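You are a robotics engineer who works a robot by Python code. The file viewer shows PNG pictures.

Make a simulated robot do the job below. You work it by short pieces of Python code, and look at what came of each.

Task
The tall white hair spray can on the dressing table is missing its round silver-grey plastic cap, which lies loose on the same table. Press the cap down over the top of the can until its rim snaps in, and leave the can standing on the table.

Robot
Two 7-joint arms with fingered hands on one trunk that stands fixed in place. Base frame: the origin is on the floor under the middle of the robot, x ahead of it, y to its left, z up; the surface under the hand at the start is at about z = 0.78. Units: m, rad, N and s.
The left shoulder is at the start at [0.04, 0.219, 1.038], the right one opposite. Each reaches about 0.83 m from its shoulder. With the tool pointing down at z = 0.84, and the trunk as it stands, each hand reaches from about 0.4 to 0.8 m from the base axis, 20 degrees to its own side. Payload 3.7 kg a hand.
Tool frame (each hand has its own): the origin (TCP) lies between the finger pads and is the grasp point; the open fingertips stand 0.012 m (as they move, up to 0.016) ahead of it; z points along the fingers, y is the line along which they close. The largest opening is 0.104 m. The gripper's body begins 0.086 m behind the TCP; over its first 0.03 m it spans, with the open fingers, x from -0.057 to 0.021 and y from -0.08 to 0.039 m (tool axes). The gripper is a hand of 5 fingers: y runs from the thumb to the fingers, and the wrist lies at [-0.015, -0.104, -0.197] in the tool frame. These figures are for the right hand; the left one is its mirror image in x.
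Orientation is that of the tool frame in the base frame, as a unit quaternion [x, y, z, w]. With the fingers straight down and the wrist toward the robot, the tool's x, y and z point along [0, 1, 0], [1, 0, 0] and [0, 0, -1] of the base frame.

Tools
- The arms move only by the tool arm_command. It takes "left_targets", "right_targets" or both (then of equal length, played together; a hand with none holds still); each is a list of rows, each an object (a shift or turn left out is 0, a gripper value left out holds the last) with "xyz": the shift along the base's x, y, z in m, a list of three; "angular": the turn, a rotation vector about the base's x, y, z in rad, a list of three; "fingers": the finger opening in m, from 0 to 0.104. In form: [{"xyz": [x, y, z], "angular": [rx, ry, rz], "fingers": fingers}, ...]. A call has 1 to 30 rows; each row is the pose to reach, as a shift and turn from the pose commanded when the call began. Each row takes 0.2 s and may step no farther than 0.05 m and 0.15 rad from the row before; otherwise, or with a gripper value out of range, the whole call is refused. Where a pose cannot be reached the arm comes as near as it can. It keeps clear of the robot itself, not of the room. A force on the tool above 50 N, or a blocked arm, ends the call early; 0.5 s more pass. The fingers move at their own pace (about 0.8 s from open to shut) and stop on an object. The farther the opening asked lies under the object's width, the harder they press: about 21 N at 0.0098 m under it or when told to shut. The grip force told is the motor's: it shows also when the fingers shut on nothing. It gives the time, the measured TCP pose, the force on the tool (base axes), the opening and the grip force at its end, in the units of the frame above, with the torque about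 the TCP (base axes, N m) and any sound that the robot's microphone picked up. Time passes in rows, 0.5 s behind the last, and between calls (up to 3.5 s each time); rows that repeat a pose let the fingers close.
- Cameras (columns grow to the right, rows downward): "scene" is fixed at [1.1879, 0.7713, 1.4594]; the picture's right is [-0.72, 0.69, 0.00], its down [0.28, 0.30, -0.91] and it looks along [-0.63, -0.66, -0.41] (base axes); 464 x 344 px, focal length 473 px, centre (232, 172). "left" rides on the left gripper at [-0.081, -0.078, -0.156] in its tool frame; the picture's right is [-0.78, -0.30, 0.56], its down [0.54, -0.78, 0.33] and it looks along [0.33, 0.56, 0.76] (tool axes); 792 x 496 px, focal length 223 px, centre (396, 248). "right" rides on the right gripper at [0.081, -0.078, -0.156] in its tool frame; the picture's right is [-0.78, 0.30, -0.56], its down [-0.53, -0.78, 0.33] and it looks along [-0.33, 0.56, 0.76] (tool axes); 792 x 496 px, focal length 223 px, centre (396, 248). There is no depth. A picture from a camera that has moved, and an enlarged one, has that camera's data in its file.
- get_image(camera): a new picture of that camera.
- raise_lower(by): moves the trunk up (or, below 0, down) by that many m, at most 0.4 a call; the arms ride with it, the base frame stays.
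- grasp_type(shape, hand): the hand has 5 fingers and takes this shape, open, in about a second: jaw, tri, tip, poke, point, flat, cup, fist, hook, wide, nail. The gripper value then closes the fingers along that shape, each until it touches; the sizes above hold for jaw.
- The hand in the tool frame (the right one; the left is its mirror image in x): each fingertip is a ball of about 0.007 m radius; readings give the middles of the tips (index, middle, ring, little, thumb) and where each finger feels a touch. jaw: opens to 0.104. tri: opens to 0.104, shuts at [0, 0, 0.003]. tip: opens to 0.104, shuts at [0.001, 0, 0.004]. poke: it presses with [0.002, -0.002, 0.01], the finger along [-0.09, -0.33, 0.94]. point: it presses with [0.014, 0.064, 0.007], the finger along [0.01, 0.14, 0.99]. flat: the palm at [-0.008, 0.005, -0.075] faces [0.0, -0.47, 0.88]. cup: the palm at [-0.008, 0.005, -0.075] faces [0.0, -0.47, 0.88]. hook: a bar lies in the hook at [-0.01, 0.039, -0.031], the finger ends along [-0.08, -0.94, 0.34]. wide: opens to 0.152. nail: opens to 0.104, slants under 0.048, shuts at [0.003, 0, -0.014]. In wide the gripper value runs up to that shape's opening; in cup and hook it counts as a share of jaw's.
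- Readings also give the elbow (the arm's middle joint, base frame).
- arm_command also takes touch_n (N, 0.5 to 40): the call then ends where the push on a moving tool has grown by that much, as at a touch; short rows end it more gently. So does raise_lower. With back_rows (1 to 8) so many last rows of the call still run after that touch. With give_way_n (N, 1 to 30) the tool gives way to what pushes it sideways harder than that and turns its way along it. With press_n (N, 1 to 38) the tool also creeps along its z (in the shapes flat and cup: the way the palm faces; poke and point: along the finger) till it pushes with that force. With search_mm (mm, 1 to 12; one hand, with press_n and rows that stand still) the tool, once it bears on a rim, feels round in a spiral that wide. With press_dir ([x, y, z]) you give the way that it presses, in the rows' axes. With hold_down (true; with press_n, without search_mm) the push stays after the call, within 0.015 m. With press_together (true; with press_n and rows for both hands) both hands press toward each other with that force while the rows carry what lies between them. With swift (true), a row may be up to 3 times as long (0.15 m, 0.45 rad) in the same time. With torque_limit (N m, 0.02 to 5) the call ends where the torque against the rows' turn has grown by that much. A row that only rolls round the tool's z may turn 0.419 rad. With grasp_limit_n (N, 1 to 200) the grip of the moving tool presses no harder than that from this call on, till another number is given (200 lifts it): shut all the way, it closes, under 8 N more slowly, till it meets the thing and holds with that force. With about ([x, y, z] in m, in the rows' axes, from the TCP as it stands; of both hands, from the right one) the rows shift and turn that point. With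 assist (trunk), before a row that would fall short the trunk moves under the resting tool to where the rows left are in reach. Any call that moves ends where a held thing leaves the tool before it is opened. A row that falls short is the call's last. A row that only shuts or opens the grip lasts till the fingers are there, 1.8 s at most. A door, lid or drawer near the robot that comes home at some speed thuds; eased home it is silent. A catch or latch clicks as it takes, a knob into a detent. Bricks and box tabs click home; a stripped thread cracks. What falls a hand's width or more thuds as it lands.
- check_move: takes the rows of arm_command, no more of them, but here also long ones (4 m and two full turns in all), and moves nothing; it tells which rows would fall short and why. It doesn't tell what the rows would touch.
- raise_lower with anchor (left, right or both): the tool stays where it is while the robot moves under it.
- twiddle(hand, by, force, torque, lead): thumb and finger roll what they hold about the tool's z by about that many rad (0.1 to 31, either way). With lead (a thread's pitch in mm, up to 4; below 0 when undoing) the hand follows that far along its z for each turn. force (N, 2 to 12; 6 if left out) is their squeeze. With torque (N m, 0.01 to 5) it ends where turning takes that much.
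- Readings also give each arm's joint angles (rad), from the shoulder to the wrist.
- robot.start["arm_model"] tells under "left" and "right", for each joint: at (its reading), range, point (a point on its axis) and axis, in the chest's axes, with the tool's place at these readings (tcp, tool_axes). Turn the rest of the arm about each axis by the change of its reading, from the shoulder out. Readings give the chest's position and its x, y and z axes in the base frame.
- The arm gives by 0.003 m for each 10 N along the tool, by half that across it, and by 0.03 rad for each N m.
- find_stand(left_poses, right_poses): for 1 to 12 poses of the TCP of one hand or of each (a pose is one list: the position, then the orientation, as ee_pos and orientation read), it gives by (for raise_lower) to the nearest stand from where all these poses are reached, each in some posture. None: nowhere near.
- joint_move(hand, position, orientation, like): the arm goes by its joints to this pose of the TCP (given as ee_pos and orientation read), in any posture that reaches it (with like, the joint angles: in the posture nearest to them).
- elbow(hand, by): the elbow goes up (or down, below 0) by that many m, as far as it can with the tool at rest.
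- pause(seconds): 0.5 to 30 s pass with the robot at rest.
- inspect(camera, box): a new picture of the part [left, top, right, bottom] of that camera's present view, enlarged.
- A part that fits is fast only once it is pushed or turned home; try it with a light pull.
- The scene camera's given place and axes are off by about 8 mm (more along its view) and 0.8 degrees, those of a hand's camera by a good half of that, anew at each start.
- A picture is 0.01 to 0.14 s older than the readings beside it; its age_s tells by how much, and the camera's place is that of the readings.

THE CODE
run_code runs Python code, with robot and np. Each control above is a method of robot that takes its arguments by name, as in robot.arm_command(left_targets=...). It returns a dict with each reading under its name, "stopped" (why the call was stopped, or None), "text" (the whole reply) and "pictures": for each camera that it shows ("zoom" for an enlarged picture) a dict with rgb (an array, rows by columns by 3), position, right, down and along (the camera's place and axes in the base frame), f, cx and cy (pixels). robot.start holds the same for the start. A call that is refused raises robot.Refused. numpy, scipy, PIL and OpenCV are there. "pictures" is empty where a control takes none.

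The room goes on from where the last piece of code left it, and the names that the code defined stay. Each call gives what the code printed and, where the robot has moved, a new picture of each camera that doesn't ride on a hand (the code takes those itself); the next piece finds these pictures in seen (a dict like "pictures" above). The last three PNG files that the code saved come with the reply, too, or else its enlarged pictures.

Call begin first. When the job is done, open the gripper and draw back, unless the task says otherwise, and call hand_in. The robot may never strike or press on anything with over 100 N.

Request:
begin()

```text
The code runs in /workdir/runs/start0.
t: 0.0
left_ee_pos: [0.5131, 0.2902, 1.1592]
left_orientation: [0.706, 0.708, -0.001, 0.0]
left_contact_force: [-0.9, 0.3, 0.0]
left_ft_torque: [0.03, -0.01, -0.03]
left_gripper_width: 0.1035
left_gripper_force: 0.1
left_shape: jaw
left_fingertips: [[-0.0058, 0.0576, 0.0029], [0.0106, 0.0586, 0.0038], [0.0277, 0.0597, 0.0006], [0.0432, 0.0563, -0.0188], [0.0005, -0.0593, 0.0019]]
left_joint angles: [1.855, 0.716, -0.836, 1.389, 1.185, -1.981, 0.492]
left_elbow: [0.2781, 0.4161, 1.1207]
right_ee_pos: [0.5631, -0.1766, 1.1366]
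right_orientation: [0.706, 0.708, -0.001, -0.001]
right_contact_force: [0.1, -0.3, 0.4]
right_ft_torque: [0.0, 0.0, 0.0]
right_gripper_width: 0.1037
right_gripper_force: 0.0
right_shape: jaw
right_fingertips: [[0.0063, 0.0579, 0.0034], [-0.0113, 0.0588, 0.0037], [-0.0278, 0.0593, -0.0005], [-0.0436, 0.0569, -0.0194], [-0.0001, -0.0589, 0.0019]]
right_joint angles: [1.963, 0.52, -1.164, 1.286, -1.866, 1.768, -2.452]
right_elbow: [0.2986, -0.3626, 1.1522]
trunk travel left (down, up): [-0.275, 0.196]
chest position: [0.0018, -0.0004, 1.0365]
chest axes: [[1.0, 0.0004, -0.0021], [-0.0004, 1.0, -0.0005], [0.0021, 0.0005, 1.0]]
at 0 s; pictures: scene
```

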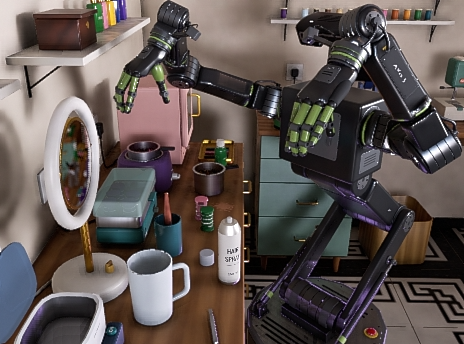

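```python
from PIL import Image
import json
def save(p,name,scale=1):
    im=Image.fromarray(np.asarray(p['rgb']).astype(np.uint8))
    if scale!=1: im=im.resize((int(im.width*scale),int(im.height*scale)),Image.LANCZOS)
    im.save(name)
def cam(p): return {k:(np.round(v,4).tolist() if k!='rgb' else np.asarray(v).shape) for k,v in p.items() if not isinstance(v,str)}
L0=robot.get_image(camera='left'); R0=robot.get_image(camera='right')
print(L0['text']); print(L0['pictures'].keys())
l0=L0['pictures']['left']; r0=R0['pictures']['right']
print(cam(l0)); print(cam(r0))
save(l0,'l.png',1.5); save(r0,'r.png',1.5)
z=robot.inspect(camera='scene',box=[170,190,270,300]); z0=z['pictures']['zoom']; print(cam(z0)); save(z0,'z.png')
print(robot.start.keys())
print(robot.start['arm_model'])
```

```text
taken
dict_keys(['left'])
{'position': [0.4376, 0.2098, 1.3145], 'right': [-0.2946, -0.7768, -0.5566], 'down': [-0.778, 0.5333, -0.3324], 'along': [0.5551, 0.3351, -0.7614], 'f': 223.0, 'cx': 396.0, 'cy': 248.0, 'age_s': 0.108, 'rgb': (496, 792, 3)}
{'position': [0.4866, -0.0959, 1.292], 'right': [0.2982, -0.7753, 0.5569], 'down': [-0.7759, -0.5367, -0.3317], 'along': [0.556, -0.3332, -0.7615], 'f': 223.0, 'cx': 396.0, 'cy': 248.0, 'age_s': 0.093, 'rgb': (496, 792, 3)}
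{'position': [1.1879, 0.7713, 1.4594], 'right': [-0.7222, 0.6917, 0.0], 'down': [0.2846, 0.2971, -0.9115], 'along': [-0.6305, -0.6582, -0.4114], 'f': 1477.8, 'cx': 269.5, 'cy': -56.3, 'age_s': 0.118, 'rgb': (344, 464, 3)}
dict_keys(['stopped', 'text', 't', 'left_ee_pos', 'left_orientation', 'left_contact_force', 'left_ft_torque', 'left_gripper_width', 'left_gripper_force', 'left_shape', 'left_fingertips', 'left_joint angles', 'left_elbow', 'right_ee_pos', 'right_orientation', 'right_contact_force', 'right_ft_torque', 'right_gripper_width', 'right_gripper_force', 'right_shape', 'right_fingertips', 'right_joint angles', 'right_elbow', 'trunk travel left (down, up)', 'chest position', 'chest axes', 'pictures', 'arm_model'])
{'left': {'at': [1.85511, 0.71558, -0.83671, 1.38981, 1.18525, -1.9806, 0.49271], 'range': [[-1.15192, 2.96706], [-0.40143, 2.56563], [-2.56563, 2.56563], [0.03491, 2.51327], [-2.86234, 2.86234], [-2.00713, 2.00713], [-3.00197, 3.00197]], 'point': [[0.0378, 0.1501, 0.0007], [0.0378, 0.2186, 0.0008], [0.1067, 0.2811, 0.0211], [0.273, 0.4155, 0.0841], [0.3241, 0.3898, 0.161], [0.4045, 0.3035, 0.3214], [0.4377, 0.3036, 0.2776]], 'axis': [[0.0, -1.0, -0.0005], [-0.2826, -0.0005, 0.9592], [-0.7239, -0.656, -0.2136], [0.6314, -0.5053, -0.5882], [-0.4037, 0.4334, -0.8057], [-0.376, -0.8815, -0.2857], [-0.6041, -0.0006, 0.7969]], 'slides': [False, False, False, False, False, False, False], 'tcp': [0.5095, 0.2887, 0.1245], 'tool_axes': [[-0.001, 1.0, 0.0], [1.0, 0.001, 0.0028], [0.0028, 0.0, -1.0]]}, 'right': {'at': [1.96297, 0.52081, -1.16361, 1.28613, -1.86506, 1.76767, -2.45131], 'range': [[-1.15192, 2.96706], [-0.40143, 2.56563], [-2.56563, 2.56563], [0.03491, 2.51327], [-2.86234, 2.86234], [-2.00713, 2.00713], [-3.00197, 3.00197]], 'point': [[0.0378, -0.1511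, 0.0006], [0.0378, -0.2196, 0.0006], [0.114, -0.267, 0.0322], [0.2973, -0.3616, 0.117], [0.3564, -0.3171, 0.1778], [0.4527, -0.1928, 0.2999], [0.486, -0.1927, 0.2561]], 'axis': [[0.0, -1.0, -0.0005], [0.3841, 0.0004, -0.9233], [0.8009, -0.4977, 0.333], [-0.5346, -0.3439, 0.7719], [0.4837, 0.6245, 0.6133], [-0.5081, 0.7709, -0.3842], [0.6042, 0.0012, -0.7968]], 'slides': [False, False, False, False, False, False, False], 'tcp': [0.5578, -0.1775, 0.103], 'tool_axes': [[-0.001, 1.0, 0.0007], [1.0, 0.001, 0.003], [0.003, 0.0007, -1.0]]}}
at 0 s; pictures: l.png, r.png, z.png
```

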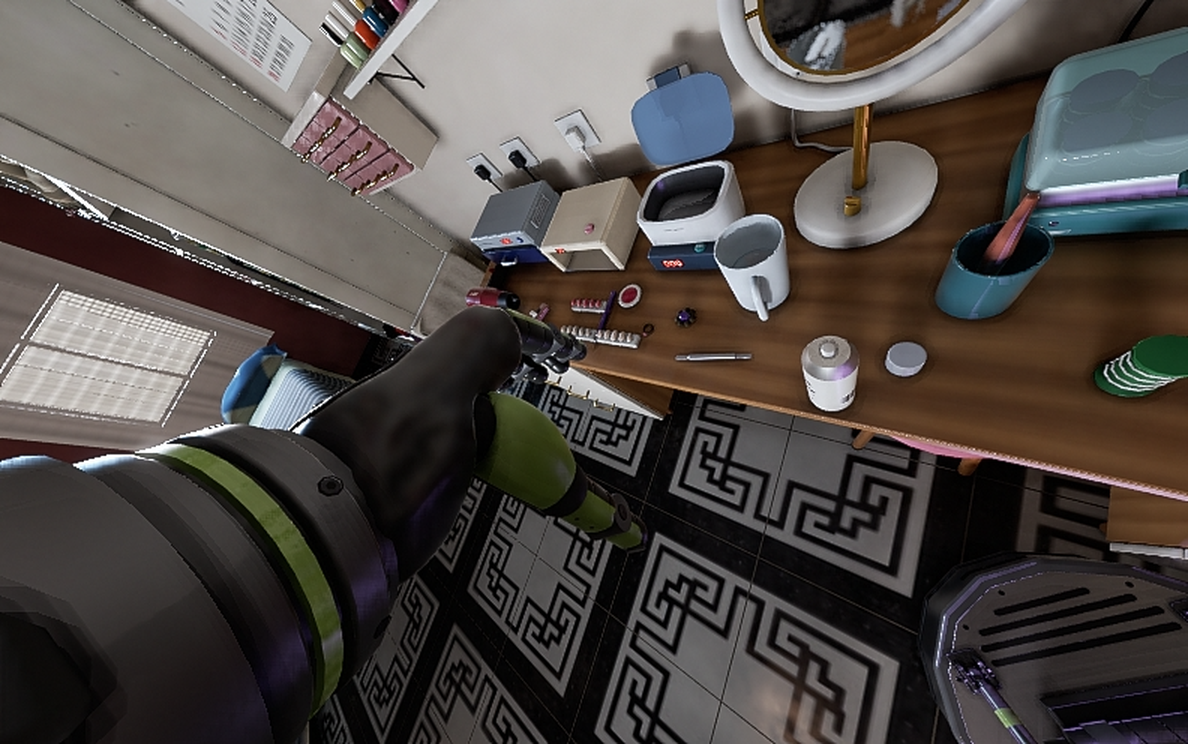

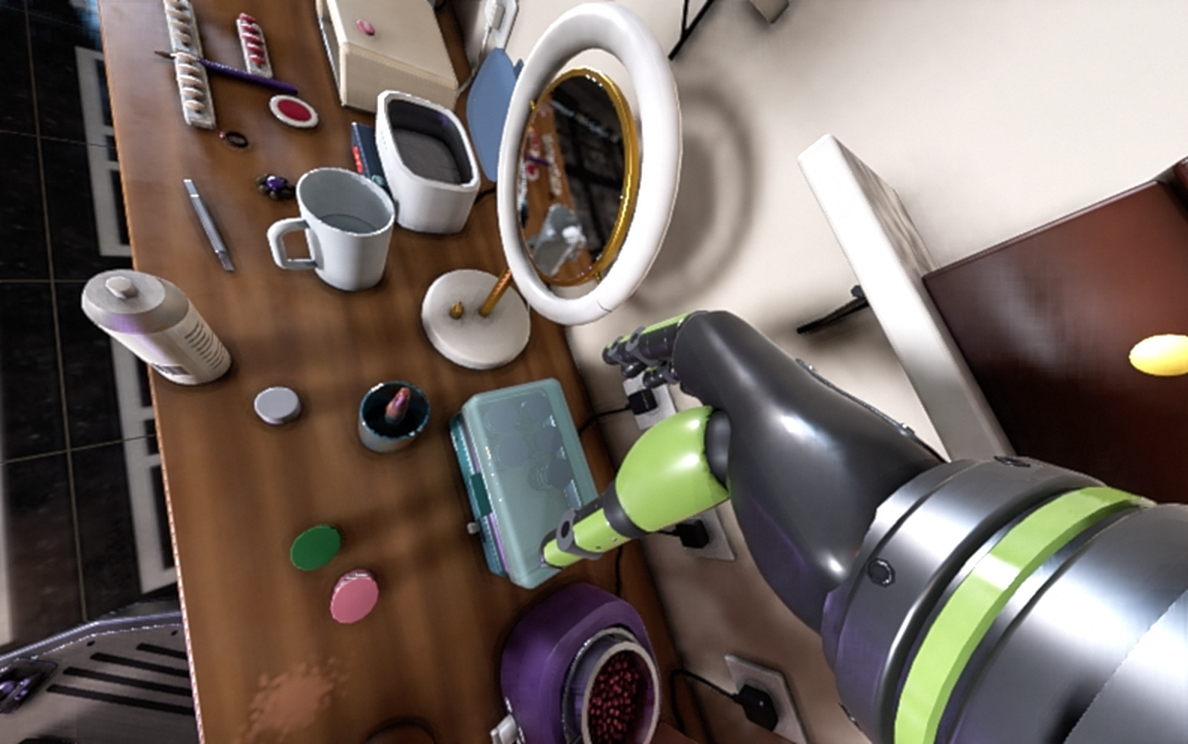

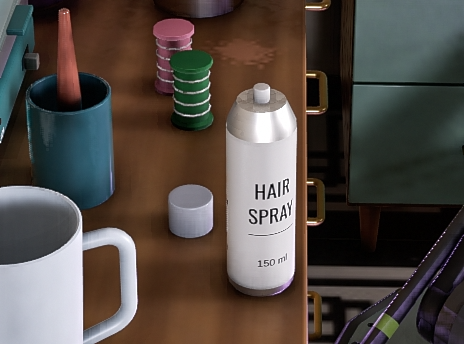

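```python
zl=robot.inspect(camera='left',box=[515,195,635,285])['pictures']['zoom']; print(cam(zl)); save(zl,'zl.png',1.5)
zr=robot.inspect(camera='right',box=[40,165,220,295])['pictures']['zoom']; print(cam(zr)); save(zr,'zr.png',1.5)
zs=robot.inspect(camera='scene',box=[180,210,260,290])['pictures']['zoom']; print(cam(zs)); save(zs,'zs.png',2)
```

```text
{'position': [0.4376, 0.2098, 1.3145], 'right': [-0.2946, -0.7768, -0.5566], 'down': [-0.778, 0.5333, -0.3324], 'along': [0.5551, 0.3351, -0.7614], 'f': 1228.9, 'cx': -590.5, 'cy': 292.1, 'age_s': 0.108, 'rgb': (496, 792, 3)}
{'position': [0.4866, -0.0959, 1.292], 'right': [0.2982, -0.7753, 0.5569], 'down': [-0.7759, -0.5367, -0.3317], 'along': [0.556, -0.3332, -0.7615], 'f': 850.8, 'cx': 1410.9, 'cy': 316.7, 'age_s': 0.093, 'rgb': (496, 792, 3)}
{'position': [1.1879, 0.7713, 1.4594], 'right': [-0.7222, 0.6917, 0.0], 'down': [0.2846, 0.2971, -0.9115], 'along': [-0.6305, -0.6582, -0.4114], 'f': 2032.0, 'cx': 283.6, 'cy': -163.4, 'age_s': 0.118, 'rgb': (344, 464, 3)}
at 0 s; pictures: zl.png, zr.png, zs.png
```

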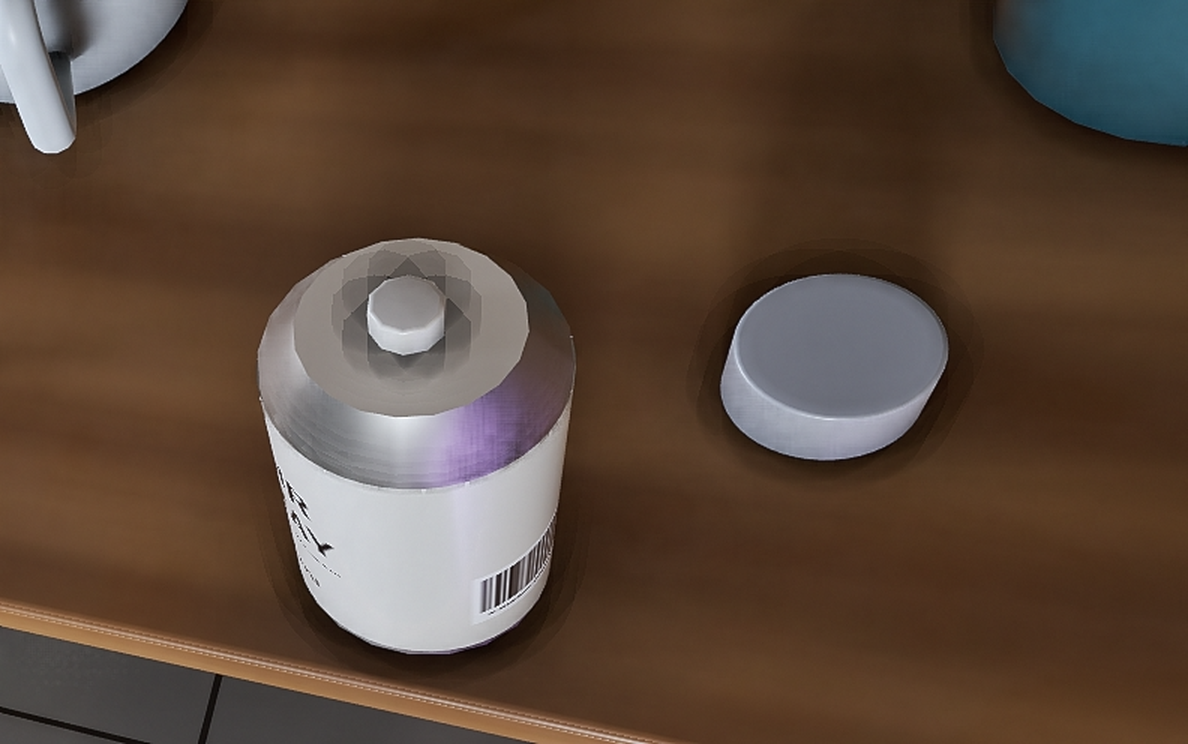

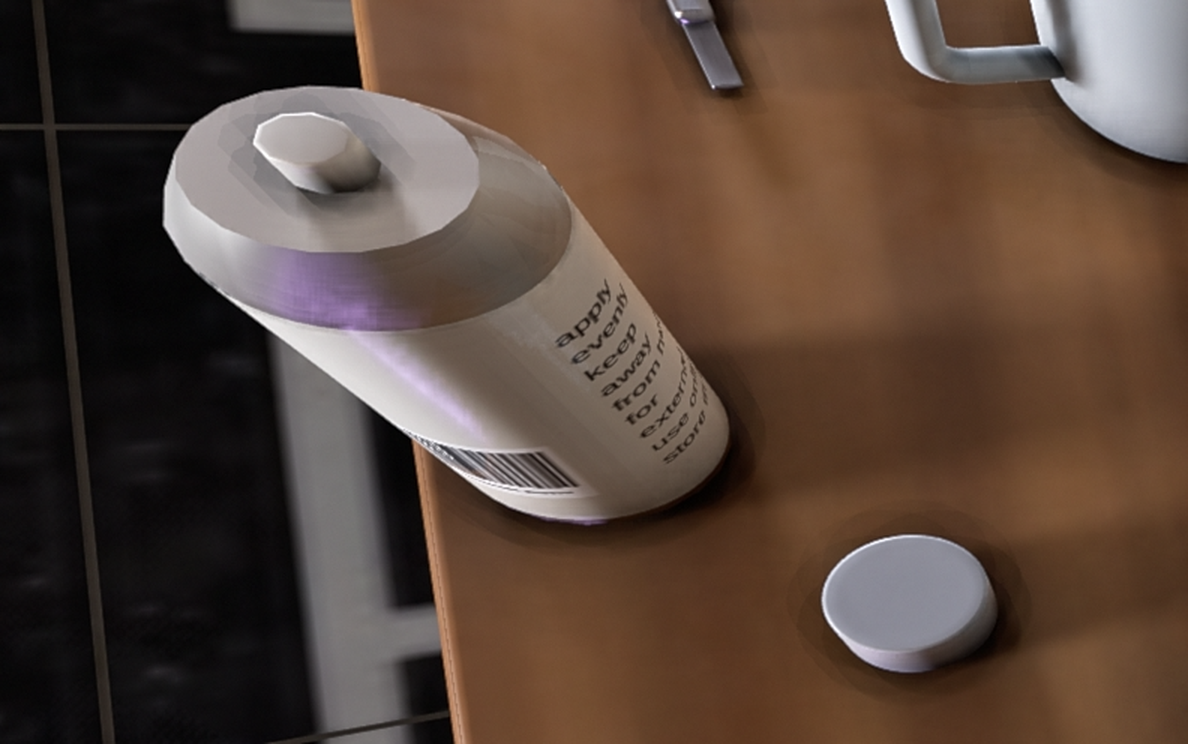

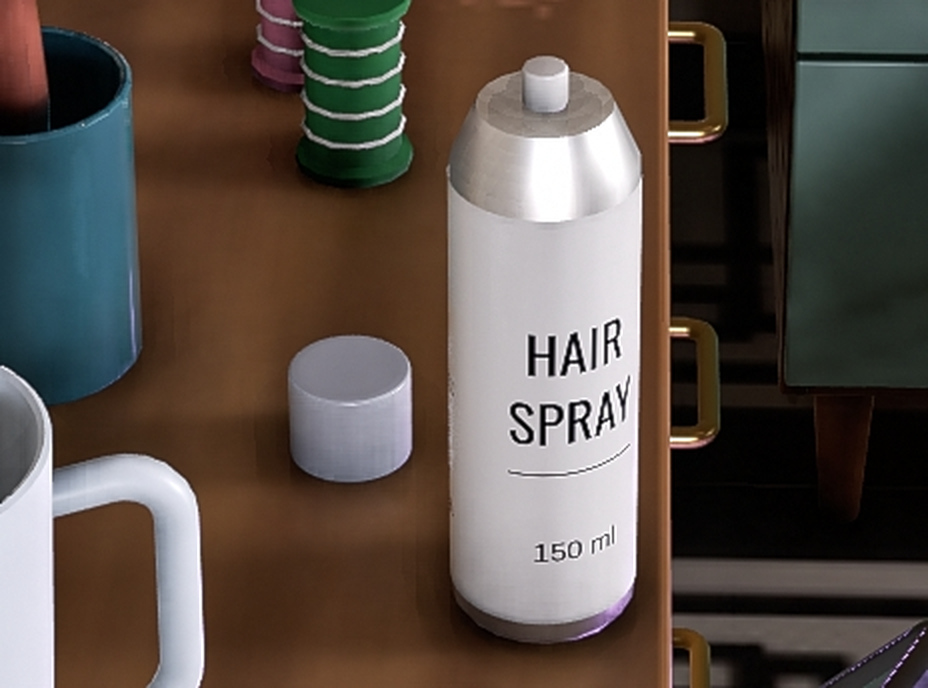

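```python
def ray(p,u,v,s=1):
    u=u/s; v=v/s
    d=np.array(p['along'])+np.array(p['right'])*(u-p['cx'])/p['f']+np.array(p['down'])*(v-p['cy'])/p['f']
    return np.array(p['position']),d/np.linalg.norm(d)
def tri(rs):
    A=np.zeros((3,3));b=np.zeros(3)
    for o,d in rs:
        M=np.eye(3)-np.outer(d,d);A+=M;b+=M@o
    x=np.linalg.solve(A,b)
    return np.round(x,4),[round(float(np.linalg.norm(np.cross(x-o,d))),4) for o,d in rs]
def onz(r,z):
    o,d=r; return o+d*(z-o[2])/d[2]
def proj(p,X,s=1):
    X=np.asarray(X)-np.array(p['position'])
    z=X@np.array(p['along'])
    return np.stack([(X@np.array(p['right']))/z*p['f']+p['cx'],(X@np.array(p['down']))/z*p['f']+p['cy']],-1)*s
for n,(a,b,c) in dict(noz=[(406,301),(302,138),(546,66)],top=[(411,327),(325,168),(545,104)],cap=[(841,346),(905,593),(350,368)]).items():
    rs=[ray(zl,*a,1.5),ray(zr,*b,1.5),ray(zs,*c,2)]
    print(n,tri(rs),tri(rs[:2]))
```

```text
noz (array([0.5701, 0.1232, 0.9435]), [0.0048, 0.0037, 0.004]) (array([0.5712, 0.126 , 0.9363]), [0.0028, 0.0028])
top (array([0.5697, 0.1232, 0.9326]), [0.0046, 0.0036, 0.0043]) (array([0.5703, 0.1261, 0.926 ]), [0.0026, 0.0026])
cap (array([0.5638, 0.036 , 0.8069]), [0.0057, 0.0038, 0.0043]) (array([0.5652, 0.0375, 0.7951]), [0.0029, 0.0029])
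at 0 s; pictures: none, as the robot has not moved
```

```python
s0=robot.start['pictures']['scene']
print(cam(s0))
pts={'teal rim':[(1002,249),(394,409),(167.5,219)],
'brush tip':[(1031,196),(404,393),(166,193)],
'green top':[(1165,357),(315,547),(207,209)],
'mug rim':[(748,241),(343,200),(150,261)],
}
for n,(a,b,c) in pts.items():
    print(n,tri([ray(l0,*a,1.5),ray(r0,*b,1.5),ray(s0,*c)]))
print('pink',tri([ray(r0,354,596,1.5),ray(s0,201,200)]))
for uv in [(700,395),(900,437),(1150,490)]: print('edge L',onz(ray(l0,*uv,1.5),0.78))
for uv in [(110,80),(160,430),(195,700)]: print('edge R',onz(ray(r0,*uv,1.5),0.78))
print('mug handle',tri([ray(l0,760,283,1.5),ray(r0,275,232,1.5),ray(s0,185,267)]))
print('ring bottom',tri([ray(l0,850,100,1.5),ray(r0,590,312,1.5),ray(s0,72,224)]))
```

```text
{'position': [1.1879, 0.7713, 1.4594], 'right': [-0.7222, 0.6917, 0.0], 'down': [0.2846, 0.2971, -0.9115], 'along': [-0.6305, -0.6582, -0.4114], 'f': 472.6, 'cx': 232.0, 'cy': 172.0, 'age_s': 0.118, 'rgb': (344, 464, 3)}
teal rim (array([ 0.5989, -0.0683,  0.8709]), [0.0054, 0.0037, 0.005])
brush tip (array([ 0.5992, -0.0697,  0.9416]), [0.0069, 0.0054, 0.0046])
green top (array([ 0.459 , -0.0825,  0.8398]), [0.0078, 0.0052, 0.0049])
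mug rim (array([0.7648, 0.1017, 0.9136]), [0.0035, 0.0032, 0.0048])
pink (array([ 0.4305, -0.1422,  0.8386]), [0.0026, 0.0026])
edge L [0.66475049 0.27968878 0.78      ]
edge L [0.49141138 0.10095814 0.78      ]
edge L [ 0.37566139 -0.01775536  0.78      ]
edge R [0.80790323 0.4078358  0.78      ]
edge R [0.49807906 0.09662187 0.78      ]
edge R [ 0.32270422 -0.07679868  0.78      ]
mug handle (array([0.7043, 0.1264, 0.8877]), [0.0088, 0.0078, 0.0022])
ring bottom (array([ 0.8351, -0.1465,  0.9234]), [0.0589, 0.0648, 0.0243])
at 0 s; pictures: none, as the robot has not moved
```

```python
from scipy.spatial.transform import Rotation as Rot
S={'last':robot.start}
def upd(r):
    S['last']=r; return r
def pose(h):
    r=S['last']; return np.array(r[h+'_ee_pos']),Rot.from_quat(r[h+'_orientation'])
DOWN=Rot.from_matrix(np.array([[0,1,0],[1,0,0],[0,0,-1]]).T)
def yawed(deg): return Rot.from_euler('z',deg,degrees=True)*DOWN
def rows_to(h,p=None,R=None,f=None,step=0.03,astep=0.1,extra=1):
    p0,R0=pose(h)
    d=np.zeros(3) if p is None else np.array(p)-p0
    a=np.zeros(3) if R is None else (R*R0.inv()).as_rotvec()
    n=int(max(1,np.ceil(np.linalg.norm(d)/step),np.ceil(np.linalg.norm(a)/astep)))
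    rows=[]
    for i in list(range(1,n+1))+[n]*extra:
        row={'xyz':(d*i/n).tolist(),'angular':(a*i/n).tolist()}
        if f is not None: row['fingers']=f
        rows.append(row)
    return rows
def brief(r,h):
    print('t',r.get('t'),'stopped',r['stopped'])
    for k in ['ee_pos','orientation','contact_force','ft_torque','gripper_width','gripper_force']:
        print('  ',h,k,r.get(h+'_'+k))
    for k in r:
        if 'sound' in k or 'touch' in k or 'heard' in k: print('  ',k,r[k])
def go(h,p=None,R=None,f=None,step=0.03,astep=0.1,extra=1,quiet=False,**kw):
    r=upd(robot.arm_command(**{h+'_targets':rows_to(h,p,R,f,step,astep,extra)},**kw))
    if not quiet: brief(r,h)
    return r
def shot(c): return robot.get_image(camera=c)['pictures'][c]
def zoom(c,box): return robot.inspect(camera=c,box=[int(round(b)) for b in box])['pictures']['zoom']
def zoom_at(c,full,X,half):
    u,v=proj(full,X); H,W=np.asarray(full['rgb']).shape[:2]
    hw=half*W/H
    u=min(max(u,hw),W-hw); v=min(max(v,half),H-half)
    return zoom(c,[u-hw,v-half,u+hw,v+half])
r=upd(robot.grasp_type(shape='tri',hand='right')); print(r['text'])
print(robot.check_move(right_targets=rows_to('right',[0.55,0.02,1.04],yawed(20)))['text'])
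```

```text
t: 0.9
left_ee_pos: [0.5128, 0.2899, 1.1587]
left_orientation: [0.706, 0.708, -0.001, 0.0]
left_contact_force: [0.5, -0.6, -0.1]
left_ft_torque: [0.01, 0.01, 0.01]
left_gripper_width: 0.1035
left_gripper_force: 0.1
left_shape: jaw
left_fingertips: [[-0.0058, 0.0576, 0.0029], [0.0106, 0.0586, 0.0038], [0.0277, 0.0597, 0.0006], [0.0432, 0.0563, -0.0188], [0.0005, -0.0593, 0.0019]]
left_joint angles: [1.854, 0.716, -0.836, 1.393, 1.187, -1.983, 0.494]
left_elbow: [0.2761, 0.4163, 1.1206]
right_ee_pos: [0.5634, -0.1767, 1.1365]
right_orientation: [0.706, 0.708, -0.001, -0.001]
right_contact_force: [0.3, -0.2, -0.2]
right_ft_torque: [0.04, 0.03, 0.04]
right_gripper_width: 0.1022
right_gripper_force: 0.1
right_shape: tri
right_fingertips: [[0.0084, 0.0583, 0.0025], [-0.009, 0.0593, 0.0036], [-0.0246, -0.0086, -0.0497], [-0.0365, -0.0091, -0.055], [-0.0001, -0.0589, 0.0019]]
right_joint angles: [1.963, 0.518, -1.164, 1.283, -1.866, 1.768, -2.452]
right_elbow: [0.2986, -0.3626, 1.1522]
trunk travel left (down, up): [-0.275, 0.196]
chest position: [0.0018, -0.0004, 1.0365]
chest axes: [[1.0, -0.0001, -0.0021], [0.0001, 1.0, -0.0005], [0.0021, 0.0005, 1.0]]
every row is in reach
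right fingertips at the last pose, as now bent (base frame): [[0.6, 0.047, 1.039], [0.606, 0.031, 1.038], [0.549, -0.007, 1.092], [0.552, -0.017, 1.097], [0.492, 0.0, 1.04]]
at 1 s; pictures: scene
```

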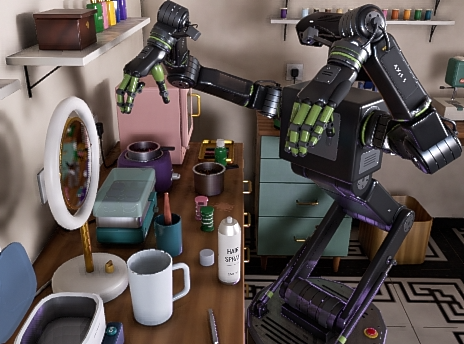

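```python
views=[]
CAP=np.array([0.565,0.037,0.805]); TOP=np.array([0.570,0.125,0.93])
views.append(dict(h='right',pose=(np.array(robot.start['right_ee_pos']),Rot.from_quat(robot.start['right_orientation'])),cap=zr,top=zr,full=r0))
views.append(dict(h='left',pose=(np.array(robot.start['left_ee_pos']),Rot.from_quat(robot.start['left_orientation'])),cap=zl,top=zl,full=l0))
def look(h,hc=45,ht=45):
    full=shot(h)
    v=dict(h=h,pose=pose(h),full=full,cap=zoom_at(h,full,CAP,hc),top=zoom_at(h,full,TOP,ht))
    views.append(v); return v
go('right',[0.56,-0.08,1.10],yawed(10),quiet=True,extra=0)
go('right',[0.555,0.02,1.04],yawed(20),f=0.07,extra=2)
v=look('right')
save(v['full'],'a.png',1.5); save(v['cap'],'b.png'); save(v['top'],'c.png')
```

```text
t 4.3 stopped None
   right ee_pos [0.5547, 0.0191, 1.0396]
   right orientation [0.573, 0.819, -0.001, 0.0]
   right contact_force [1.1, -0.2, -1.4]
   right ft_torque [0.02, -0.03, 0.0]
   right gripper_width 0.0696
   right gripper_force 0.0
at 4 s; pictures: scene, a.png, b.png, c.png
```

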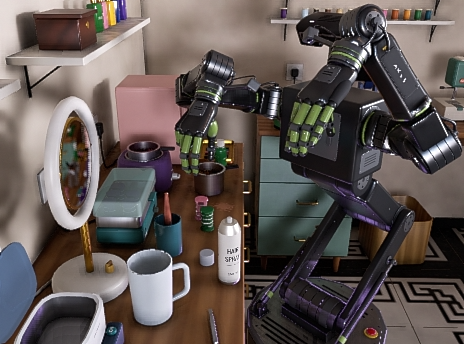

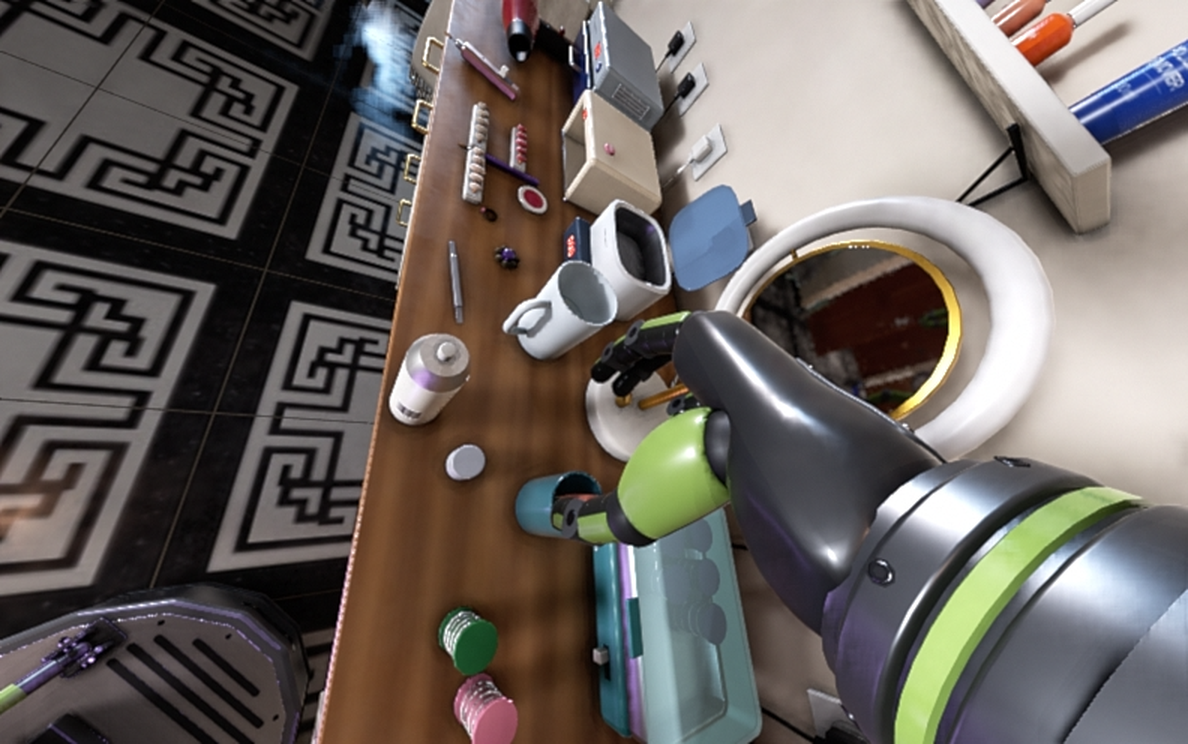

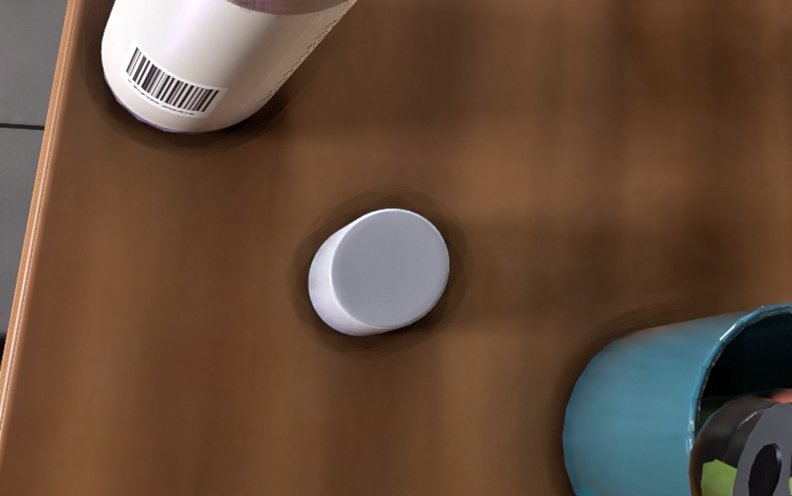

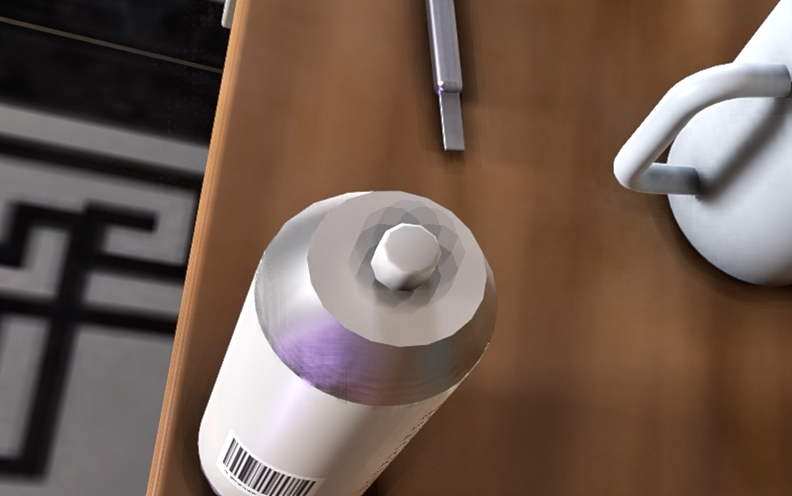

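```python
print('pole base',tri([ray(l0,858,182,1.5),ray(r0,484,312,1.5),ray(s0,88,270)]))
print('knob',tri([ray(l0,852,205,1.5),ray(r0,457,311,1.5),ray(s0,109,266)]))
print('teal',tri([ray(r0,394,409,1.5),ray(views[2]['full'],577,505,1.5)]))
go('right',[0.55,-0.03,1.04],yawed(60),extra=2)
v=look('right')
save(v['cap'],'a.png'); save(v['top'],'b.png'); save(v['full'],'c.png')
```

```text
pole base (array([ 0.8129, -0.0836,  0.8164]), [0.0071, 0.0052, 0.0059])
knob (array([ 0.7782, -0.051 ,  0.8269]), [0.0078, 0.0048, 0.0056])
teal (array([ 0.5936, -0.07  ,  0.8719]), [0.0015, 0.0015])
t 6.0 stopped None
   right ee_pos [0.5522, -0.0154, 1.0406]
   right orientation [0.353, 0.936, -0.001, 0.0]
   right contact_force [0.3, -0.3, -0.5]
   right ft_torque [0.01, 0.01, 0.0]
   right gripper_width 0.0696
   right gripper_force 0.1
at 6 s; pictures: scene, a.png, b.png, c.png
```

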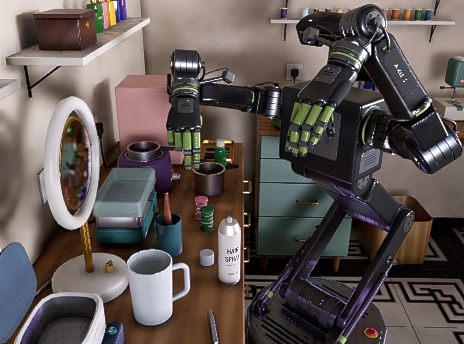

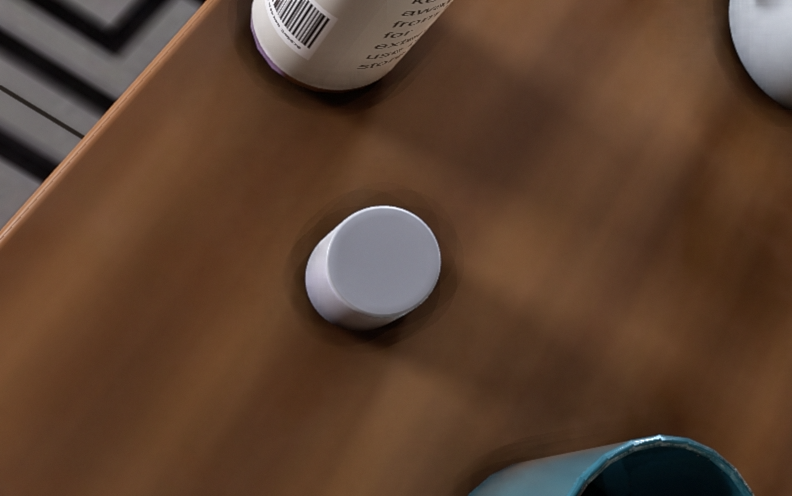

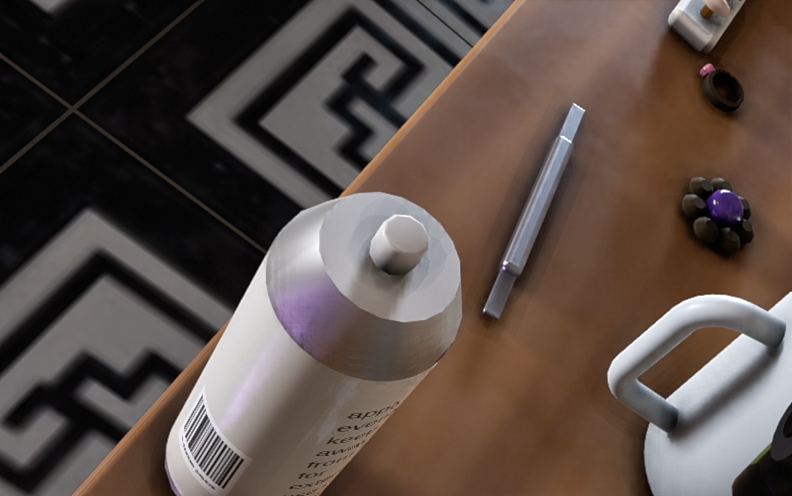

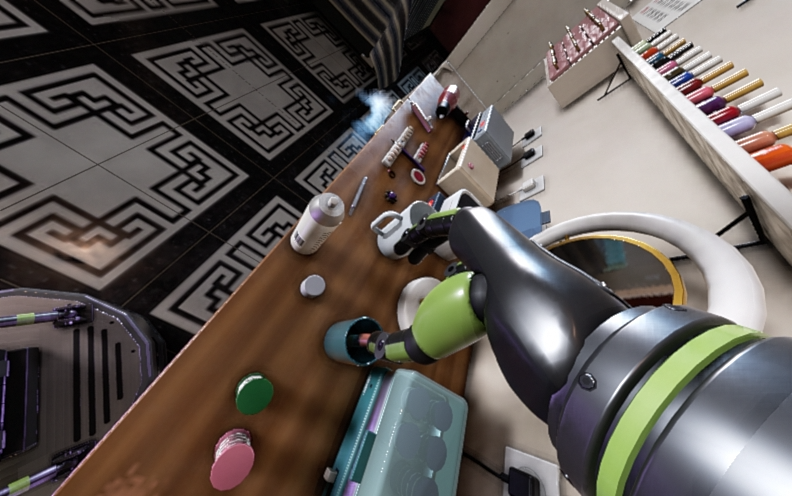

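```python
print(S['last']['text'])
r=go('right',[0.55,0.0,1.04],yawed(-20),extra=2)
print(r['text'])
v=look('right')
save(v['cap'],'a.png'); save(v['top'],'b.png'); save(v['full'],'c.png')
```

```text
t: 6.0
left_ee_pos: [0.513, 0.2906, 1.1591]
left_orientation: [0.706, 0.708, -0.001, 0.0]
left_contact_force: [0.2, -0.9, -0.5]
left_ft_torque: [0.03, -0.01, 0.0]
left_gripper_width: 0.1035
left_gripper_force: 0.1
left_shape: jaw
left_fingertips: [[-0.0058, 0.0576, 0.0029], [0.0106, 0.0586, 0.0038], [0.0277, 0.0597, 0.0006], [0.0432, 0.0563, -0.0188], [0.0005, -0.0593, 0.0019]]
left_joint angles: [1.852, 0.717, -0.836, 1.395, 1.187, -1.981, 0.496]
left_elbow: [0.2726, 0.4154, 1.1209]
right_ee_pos: [0.5522, -0.0154, 1.0406]
right_orientation: [0.353, 0.936, -0.001, 0.0]
right_contact_force: [0.3, -0.3, -0.5]
right_ft_torque: [0.01, 0.01, 0.0]
right_gripper_width: 0.0696
right_gripper_force: 0.1
right_shape: tri
right_fingertips: [[0.0094, 0.0416, 0.0041], [-0.0095, 0.0417, 0.0042], [-0.0256, -0.0067, -0.0561], [-0.0362, -0.0086, -0.0627], [0.0, -0.0425, 0.0035]]
right_joint angles: [1.775, 0.365, -1.208, 1.312, -1.578, 1.398, -3.004]
right_elbow: [0.3388, -0.3139, 1.1104]
right hand out of reach, approached as far as the arm can: row 6 (row 6: joint 7 at its end (1 is at the shoulder); short by 0.006 m and 0.087 rad)
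right joints allow a turn about the tool's z of: [2.269, 0.0]
trunk travel left (down, up): [-0.275, 0.196]
chest position: [0.0024, 0.001, 1.0385]
chest axes: [[1.0, 0.0, -0.0023], [0.0, 1.0, -0.0009], [0.0023, 0.0009, 1.0]]
t 9.0 stopped None
   right ee_pos [0.5485, -0.0013, 1.0391]
   right orientation [0.817, 0.577, 0.001, 0.003]
   right contact_force [-0.2, -0.2, -0.4]
   right ft_torque [0.03, 0.0, -0.04]
   right gripper_width 0.0696
   right gripper_force 0.0
t: 9.0
left_ee_pos: [0.5129, 0.2903, 1.1591]
left_orientation: [0.706, 0.708, -0.001, 0.0]
left_contact_force: [0.2, -0.7, -0.1]
left_mean force: [-0.16, -0.04, -0.38]
left_ft_torque: [0.0, 0.0, -0.02]
left_gripper_width: 0.1035
left_gripper_force: 0.0
left_shape: jaw
left_fingertips: [[-0.0058, 0.0576, 0.0029], [0.0106, 0.0586, 0.0038], [0.0277, 0.0597, 0.0006], [0.0432, 0.0563, -0.0188], [0.0005, -0.0593, 0.0019]]
left_joint angles: [1.854, 0.716, -0.836, 1.395, 1.185, -1.981, 0.496]
left_elbow: [0.2764, 0.4158, 1.1218]
right_ee_pos: [0.5485, -0.0013, 1.0391]
right_orientation: [0.817, 0.577, 0.001, 0.003]
right_contact_force: [-0.2, -0.2, -0.4]
right_mean force: [-0.12, -0.1, -0.33]
right_ft_torque: [0.03, 0.0, -0.04]
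right_gripper_width: 0.0696
right_gripper_force: 0.0
right_shape: tri
right_fingertips: [[0.0094, 0.0416, 0.0041], [-0.0095, 0.0417, 0.0042], [-0.0256, -0.0067, -0.0561], [-0.0362, -0.0086, -0.0627], [0.0, -0.0425, 0.0035]]
right_joint angles: [1.967, 0.134, -1.477, 1.309, -1.887, 1.761, -1.71]
right_elbow: [0.3342, -0.2437, 1.1627]
right joints allow a turn about the tool's z of: [0.873, -1.222]
trunk travel left (down, up): [-0.275, 0.196]
chest position: [0.0023, 0.0013, 1.0385]
chest axes: [[1.0, 0.0, -0.0021], [0.0, 1.0, -0.0013], [0.0021, 0.0013, 1.0]]
at 9 s; pictures: scene, a.png, b.png, c.png
```

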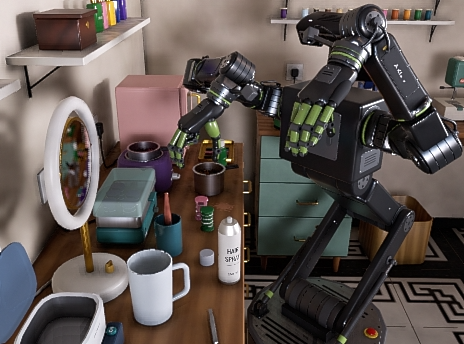

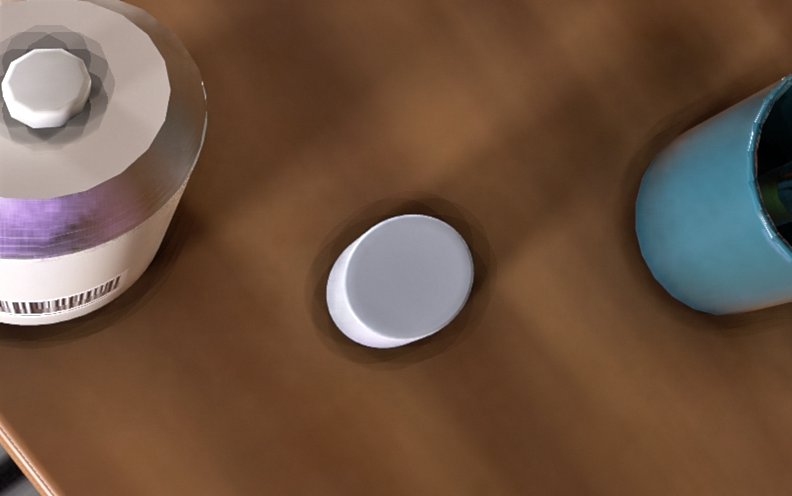

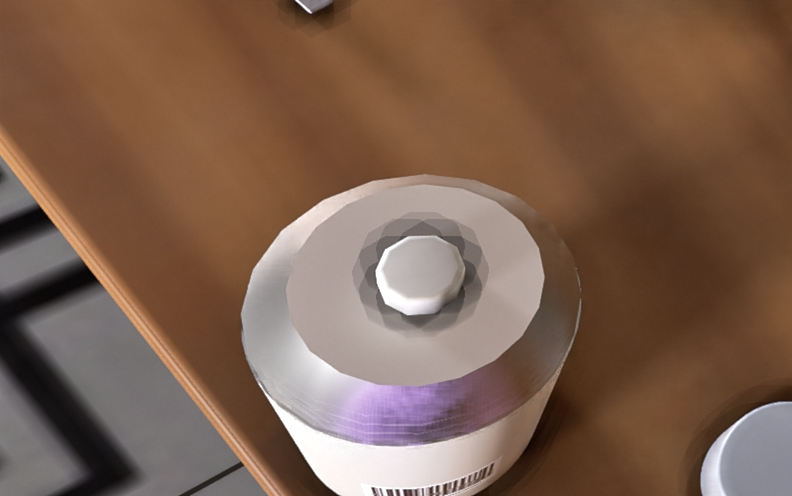

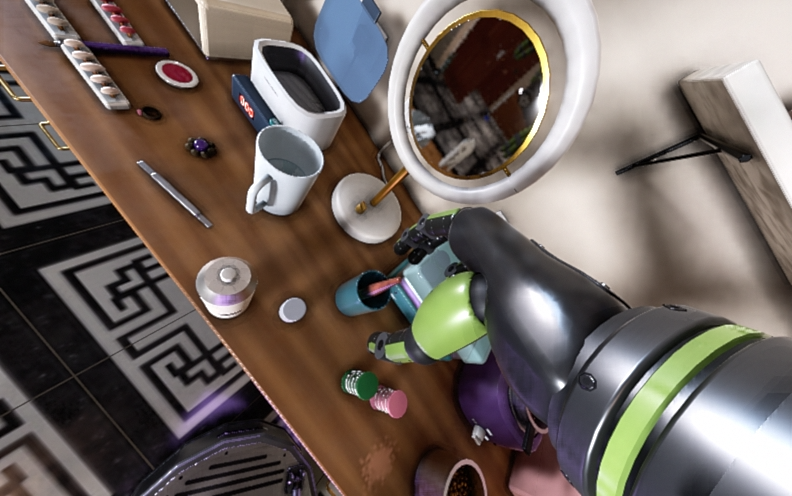

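```python
go('right',[0.562,0.035,1.03],yawed(20),quiet=True,extra=0)
r=go('right',[0.562,0.035,0.975],yawed(20),f=0.06,extra=2)
print(r['right_fingertips'],r['right_joint angles'])
v=look('right')
save(v['cap'],'a.png'); save(v['top'],'b.png'); save(v['full'],'c.png',1.5)
```

```text
t 11.7 stopped None
   right ee_pos [0.5601, 0.0361, 0.9755]
   right orientation [0.572, 0.82, 0.0, -0.002]
   right contact_force [0.5, 0.4, -0.2]
   right ft_torque [0.02, 0.0, -0.02]
   right gripper_width 0.0598
   right gripper_force 0.0
[[0.0097, 0.0356, 0.0037], [-0.009, 0.0372, 0.0048], [-0.0247, -0.0072, -0.0553], [-0.0362, -0.0086, -0.0627], [-0.0004, -0.038, 0.0034]] [1.785, 0.239, -1.433, 1.412, -1.873, 1.353, -2.285]
at 12 s; pictures: scene, a.png, b.png, c.png
```

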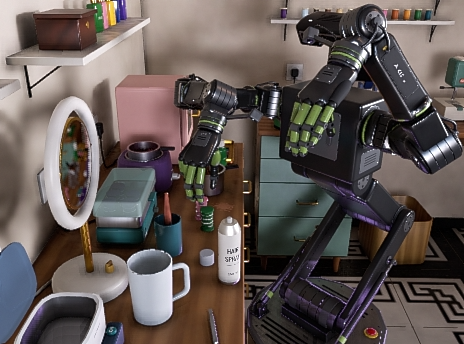

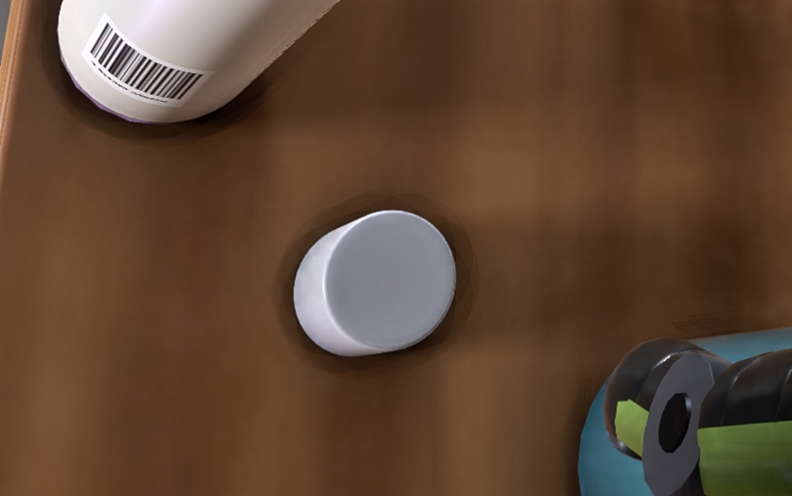

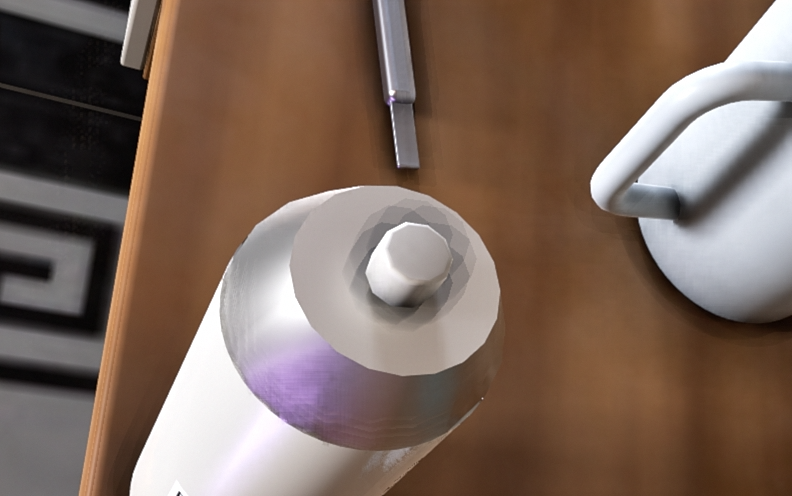

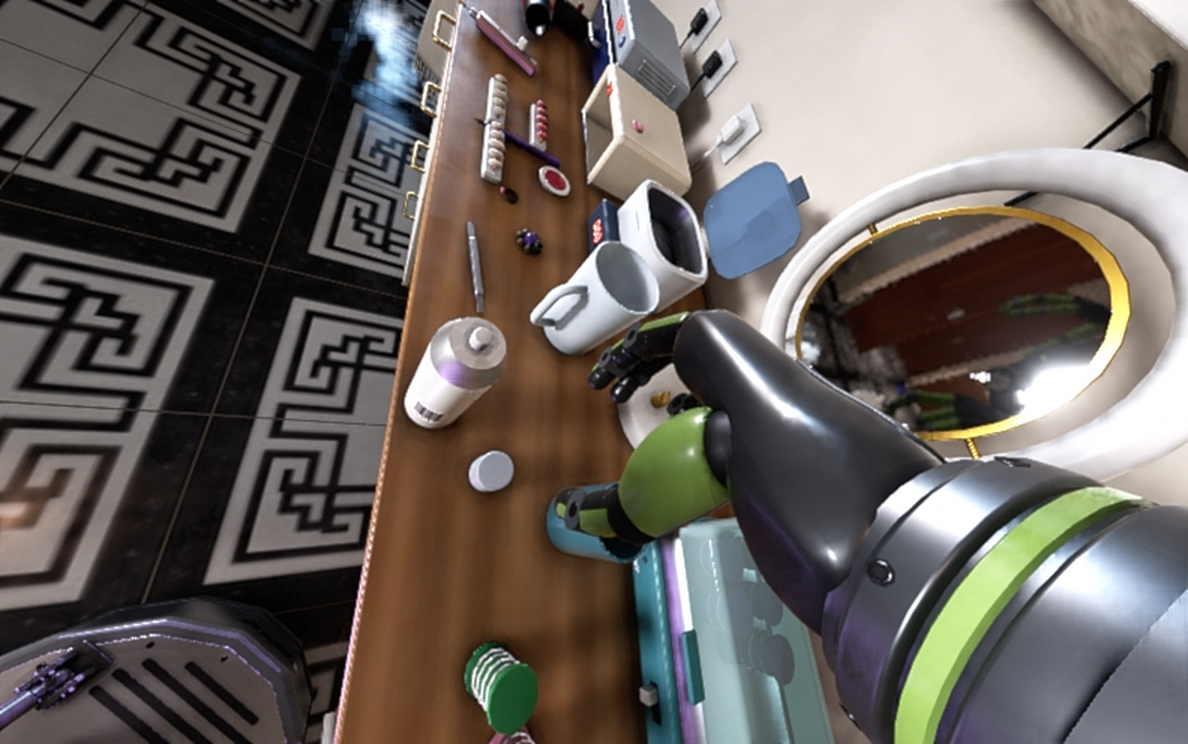

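```python
from scipy.optimize import least_squares
def corr(p,c):
    M=np.array([p['right'],p['down'],p['along']]).T
    M2=M@Rot.from_rotvec(c[3:]).as_matrix()
    q=dict(p); q['position']=np.array(p['position'])+M@c[:3]; q['right'],q['down'],q['along']=M2.T
    return q
th=np.linspace(0,2*np.pi,180,endpoint=False)
def circ(c,r,Rm=None):
    P=np.stack([r*np.cos(th),r*np.sin(th),0*th],1)
    if Rm is not None: P=Rm.apply(P)
    return np.array(c)+P
def bbox(p,c,r,s):
    uv=proj(p,circ(c,r),s); return np.array([uv[:,0].min(),uv[:,1].min(),uv[:,0].max(),uv[:,1].max()])
N=np.nan
obs=[ # cam, pic, scale, what, data
('right',zr,1.5,'cap',[822,535,988,652]),('right',zr,1.5,'top',[174,86,479,252]),('right',zr,1.5,'noz',[302,138]),
('left',zl,1.5,'cap',[734,274,948,419]),('left',zl,1.5,'top',[293,238,529,416]),('left',zl,1.5,'noz',[406,303]),
('scene',zs,2,'cap',[288,335,412,402]),('scene',zs,2,'top',[475,N,614,138]),('scene',zs,2,'noz',[546,67]),
('scene',zs,2,'capb',[N,N,N,482]),('left',zl,1.5,'capb',[721,N,N,460]),
('right',views[2]['cap'],1,'cap',[331,209,449,328]),('right',views[2]['top'],1,'top',[308,191,486,346]),('right',views[2]['top'],1,'noz',[410,248]),('right',views[2]['cap'],1,'capb',[309,N,N,336]),
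('right',views[3]['cap'],1,'cap',[328,206,441,316]),('right',views[3]['top'],1,'top',[320,192,461,322]),('right',views[3]['top'],1,'noz',[405,236]),('right',views[3]['cap'],1,'capb',[305,N,N,330]),
('right',views[4]['cap'],1,'cap',[346,214,474,339]),('right',views[4]['top'],1,'top',[287,184,544,386]),('right',views[4]['top'],1,'noz',[421,268]),('right',views[4]['cap'],1,'capb',[326,N,N,348]),
('right',views[5]['cap'],1,'cap',[324,210,456,349]),('right',views[5]['top'],1,'top',[290,185,500,376]),('right',views[5]['top'],1,'noz',[417,252]),('right',views[5]['cap'],1,'capb',[293,N,N,356]),
]
def unpack(x):
    return dict(right=x[0:6],left=x[6:12],scene=x[12:18]),x[18:21],x[21],x[22],x[23:26],x[26],x[27]
def res(x,show=False):
    C,cap,rc,hc,top,rt,hn=unpack(x); out=[]
    for c,p,s,w,d in obs:
        q=corr(p,C[c])
        if w=='cap': m=bbox(q,cap,rc,s); X=cap
        elif w=='capb': m=bbox(q,cap-[0,0,hc],rc,s); X=cap
        elif w=='top': m=bbox(q,top,rt,s); X=top
        else: m=proj(q,top+[0,0,hn],s); X=top
        dep=(X-q['position'])@q['along']
        e=np.nan_to_num((m-np.array(d,float)))*dep/(p['f']*s)
        if show: print(c,w,np.round(e*1000,2))
        out+=list(e/0.0004)
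    for c in C:
        k=1 if c=='scene' else 0.55
        out+=list(C[c][:3]/(0.006*k))+list(C[c][3:]/(0.010*k))
    return np.array(out)
x0=np.r_[np.zeros(18),CAP,0.0175,0.026,TOP,0.0175,0.011]
sol=least_squares(res,x0,x_scale=0.001); res(sol.x,True)
CC,capc,rc,hc,topc,rt,hn=unpack(sol.x)
sd=np.sqrt(np.diag(np.linalg.inv(sol.jac.T@sol.jac)))
print({k:np.round(v,4) for k,v in CC.items()}); print(capc,rc,hc,topc,rt,hn); print(np.round(sd[18:]*1000,2))
```

```text
right cap [ 0.2   0.24 -0.2   0.21]
right top [-0.11 -0.03 -0.05  0.  ]
right noz [0.38 0.19]
left cap [ 0.01 -0.32  0.18  0.09]
left top [-0.08 -0.09  0.04  0.2 ]
left noz [0.08 0.14]
scene cap [ 0.22 -0.48 -0.34  0.12]
scene top [0.12 0.   0.26 0.15]
scene noz [-0.24 -0.12]
scene capb [0.   0.   0.   0.33]
left capb [-0.21  0.    0.    0.03]
right cap [-0.32  1.    0.19  1.12]
right top [-0.14  0.75 -0.04  0.83]
right noz [0.27 0.98]
right capb [-0.02  0.    0.    0.82]
right cap [-0.53 -0.46 -0.17 -0.28]
right top [-0.02 -0.3  -0.   -0.48]
right noz [ 0.61 -0.48]
right capb [ 0.19  0.    0.   -0.41]
right cap [-0.62 -0.18  0.03 -0.31]
right top [-0.35 -0.08 -0.4  -0.24]
right noz [-0.33 -0.2 ]
right capb [ 0.47  0.    0.   -0.75]
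right cap [-0.05 -0.4   0.01 -0.45]
right top [ 0.31 -0.07 -0.04 -0.41]
right noz [0.36 0.12]
right capb [ 0.36  0.    0.   -0.81]
{'right': array([-0.0035, -0.002 , -0.0003, -0.0025, -0.002 , -0.0092]), 'left': array([ 0.0029,  0.0044, -0.0058, -0.0005,  0.0066, -0.0022]), 'scene': array([ 0.0042,  0.0019, -0.0035,  0.0003,  0.0042,  0.0043])}
[0.55723638 0.03555182 0.80492088] 0.01731397300324096 0.02725209710698983 [0.56352081 0.1230838  0.93072933] 0.017872003898869726 0.01060535106146071
[0.22 0.22 2.59 0.08 0.51 0.34 0.46 2.5  0.08 0.33]
at 12 s; pictures: none, as the robot has not moved
```

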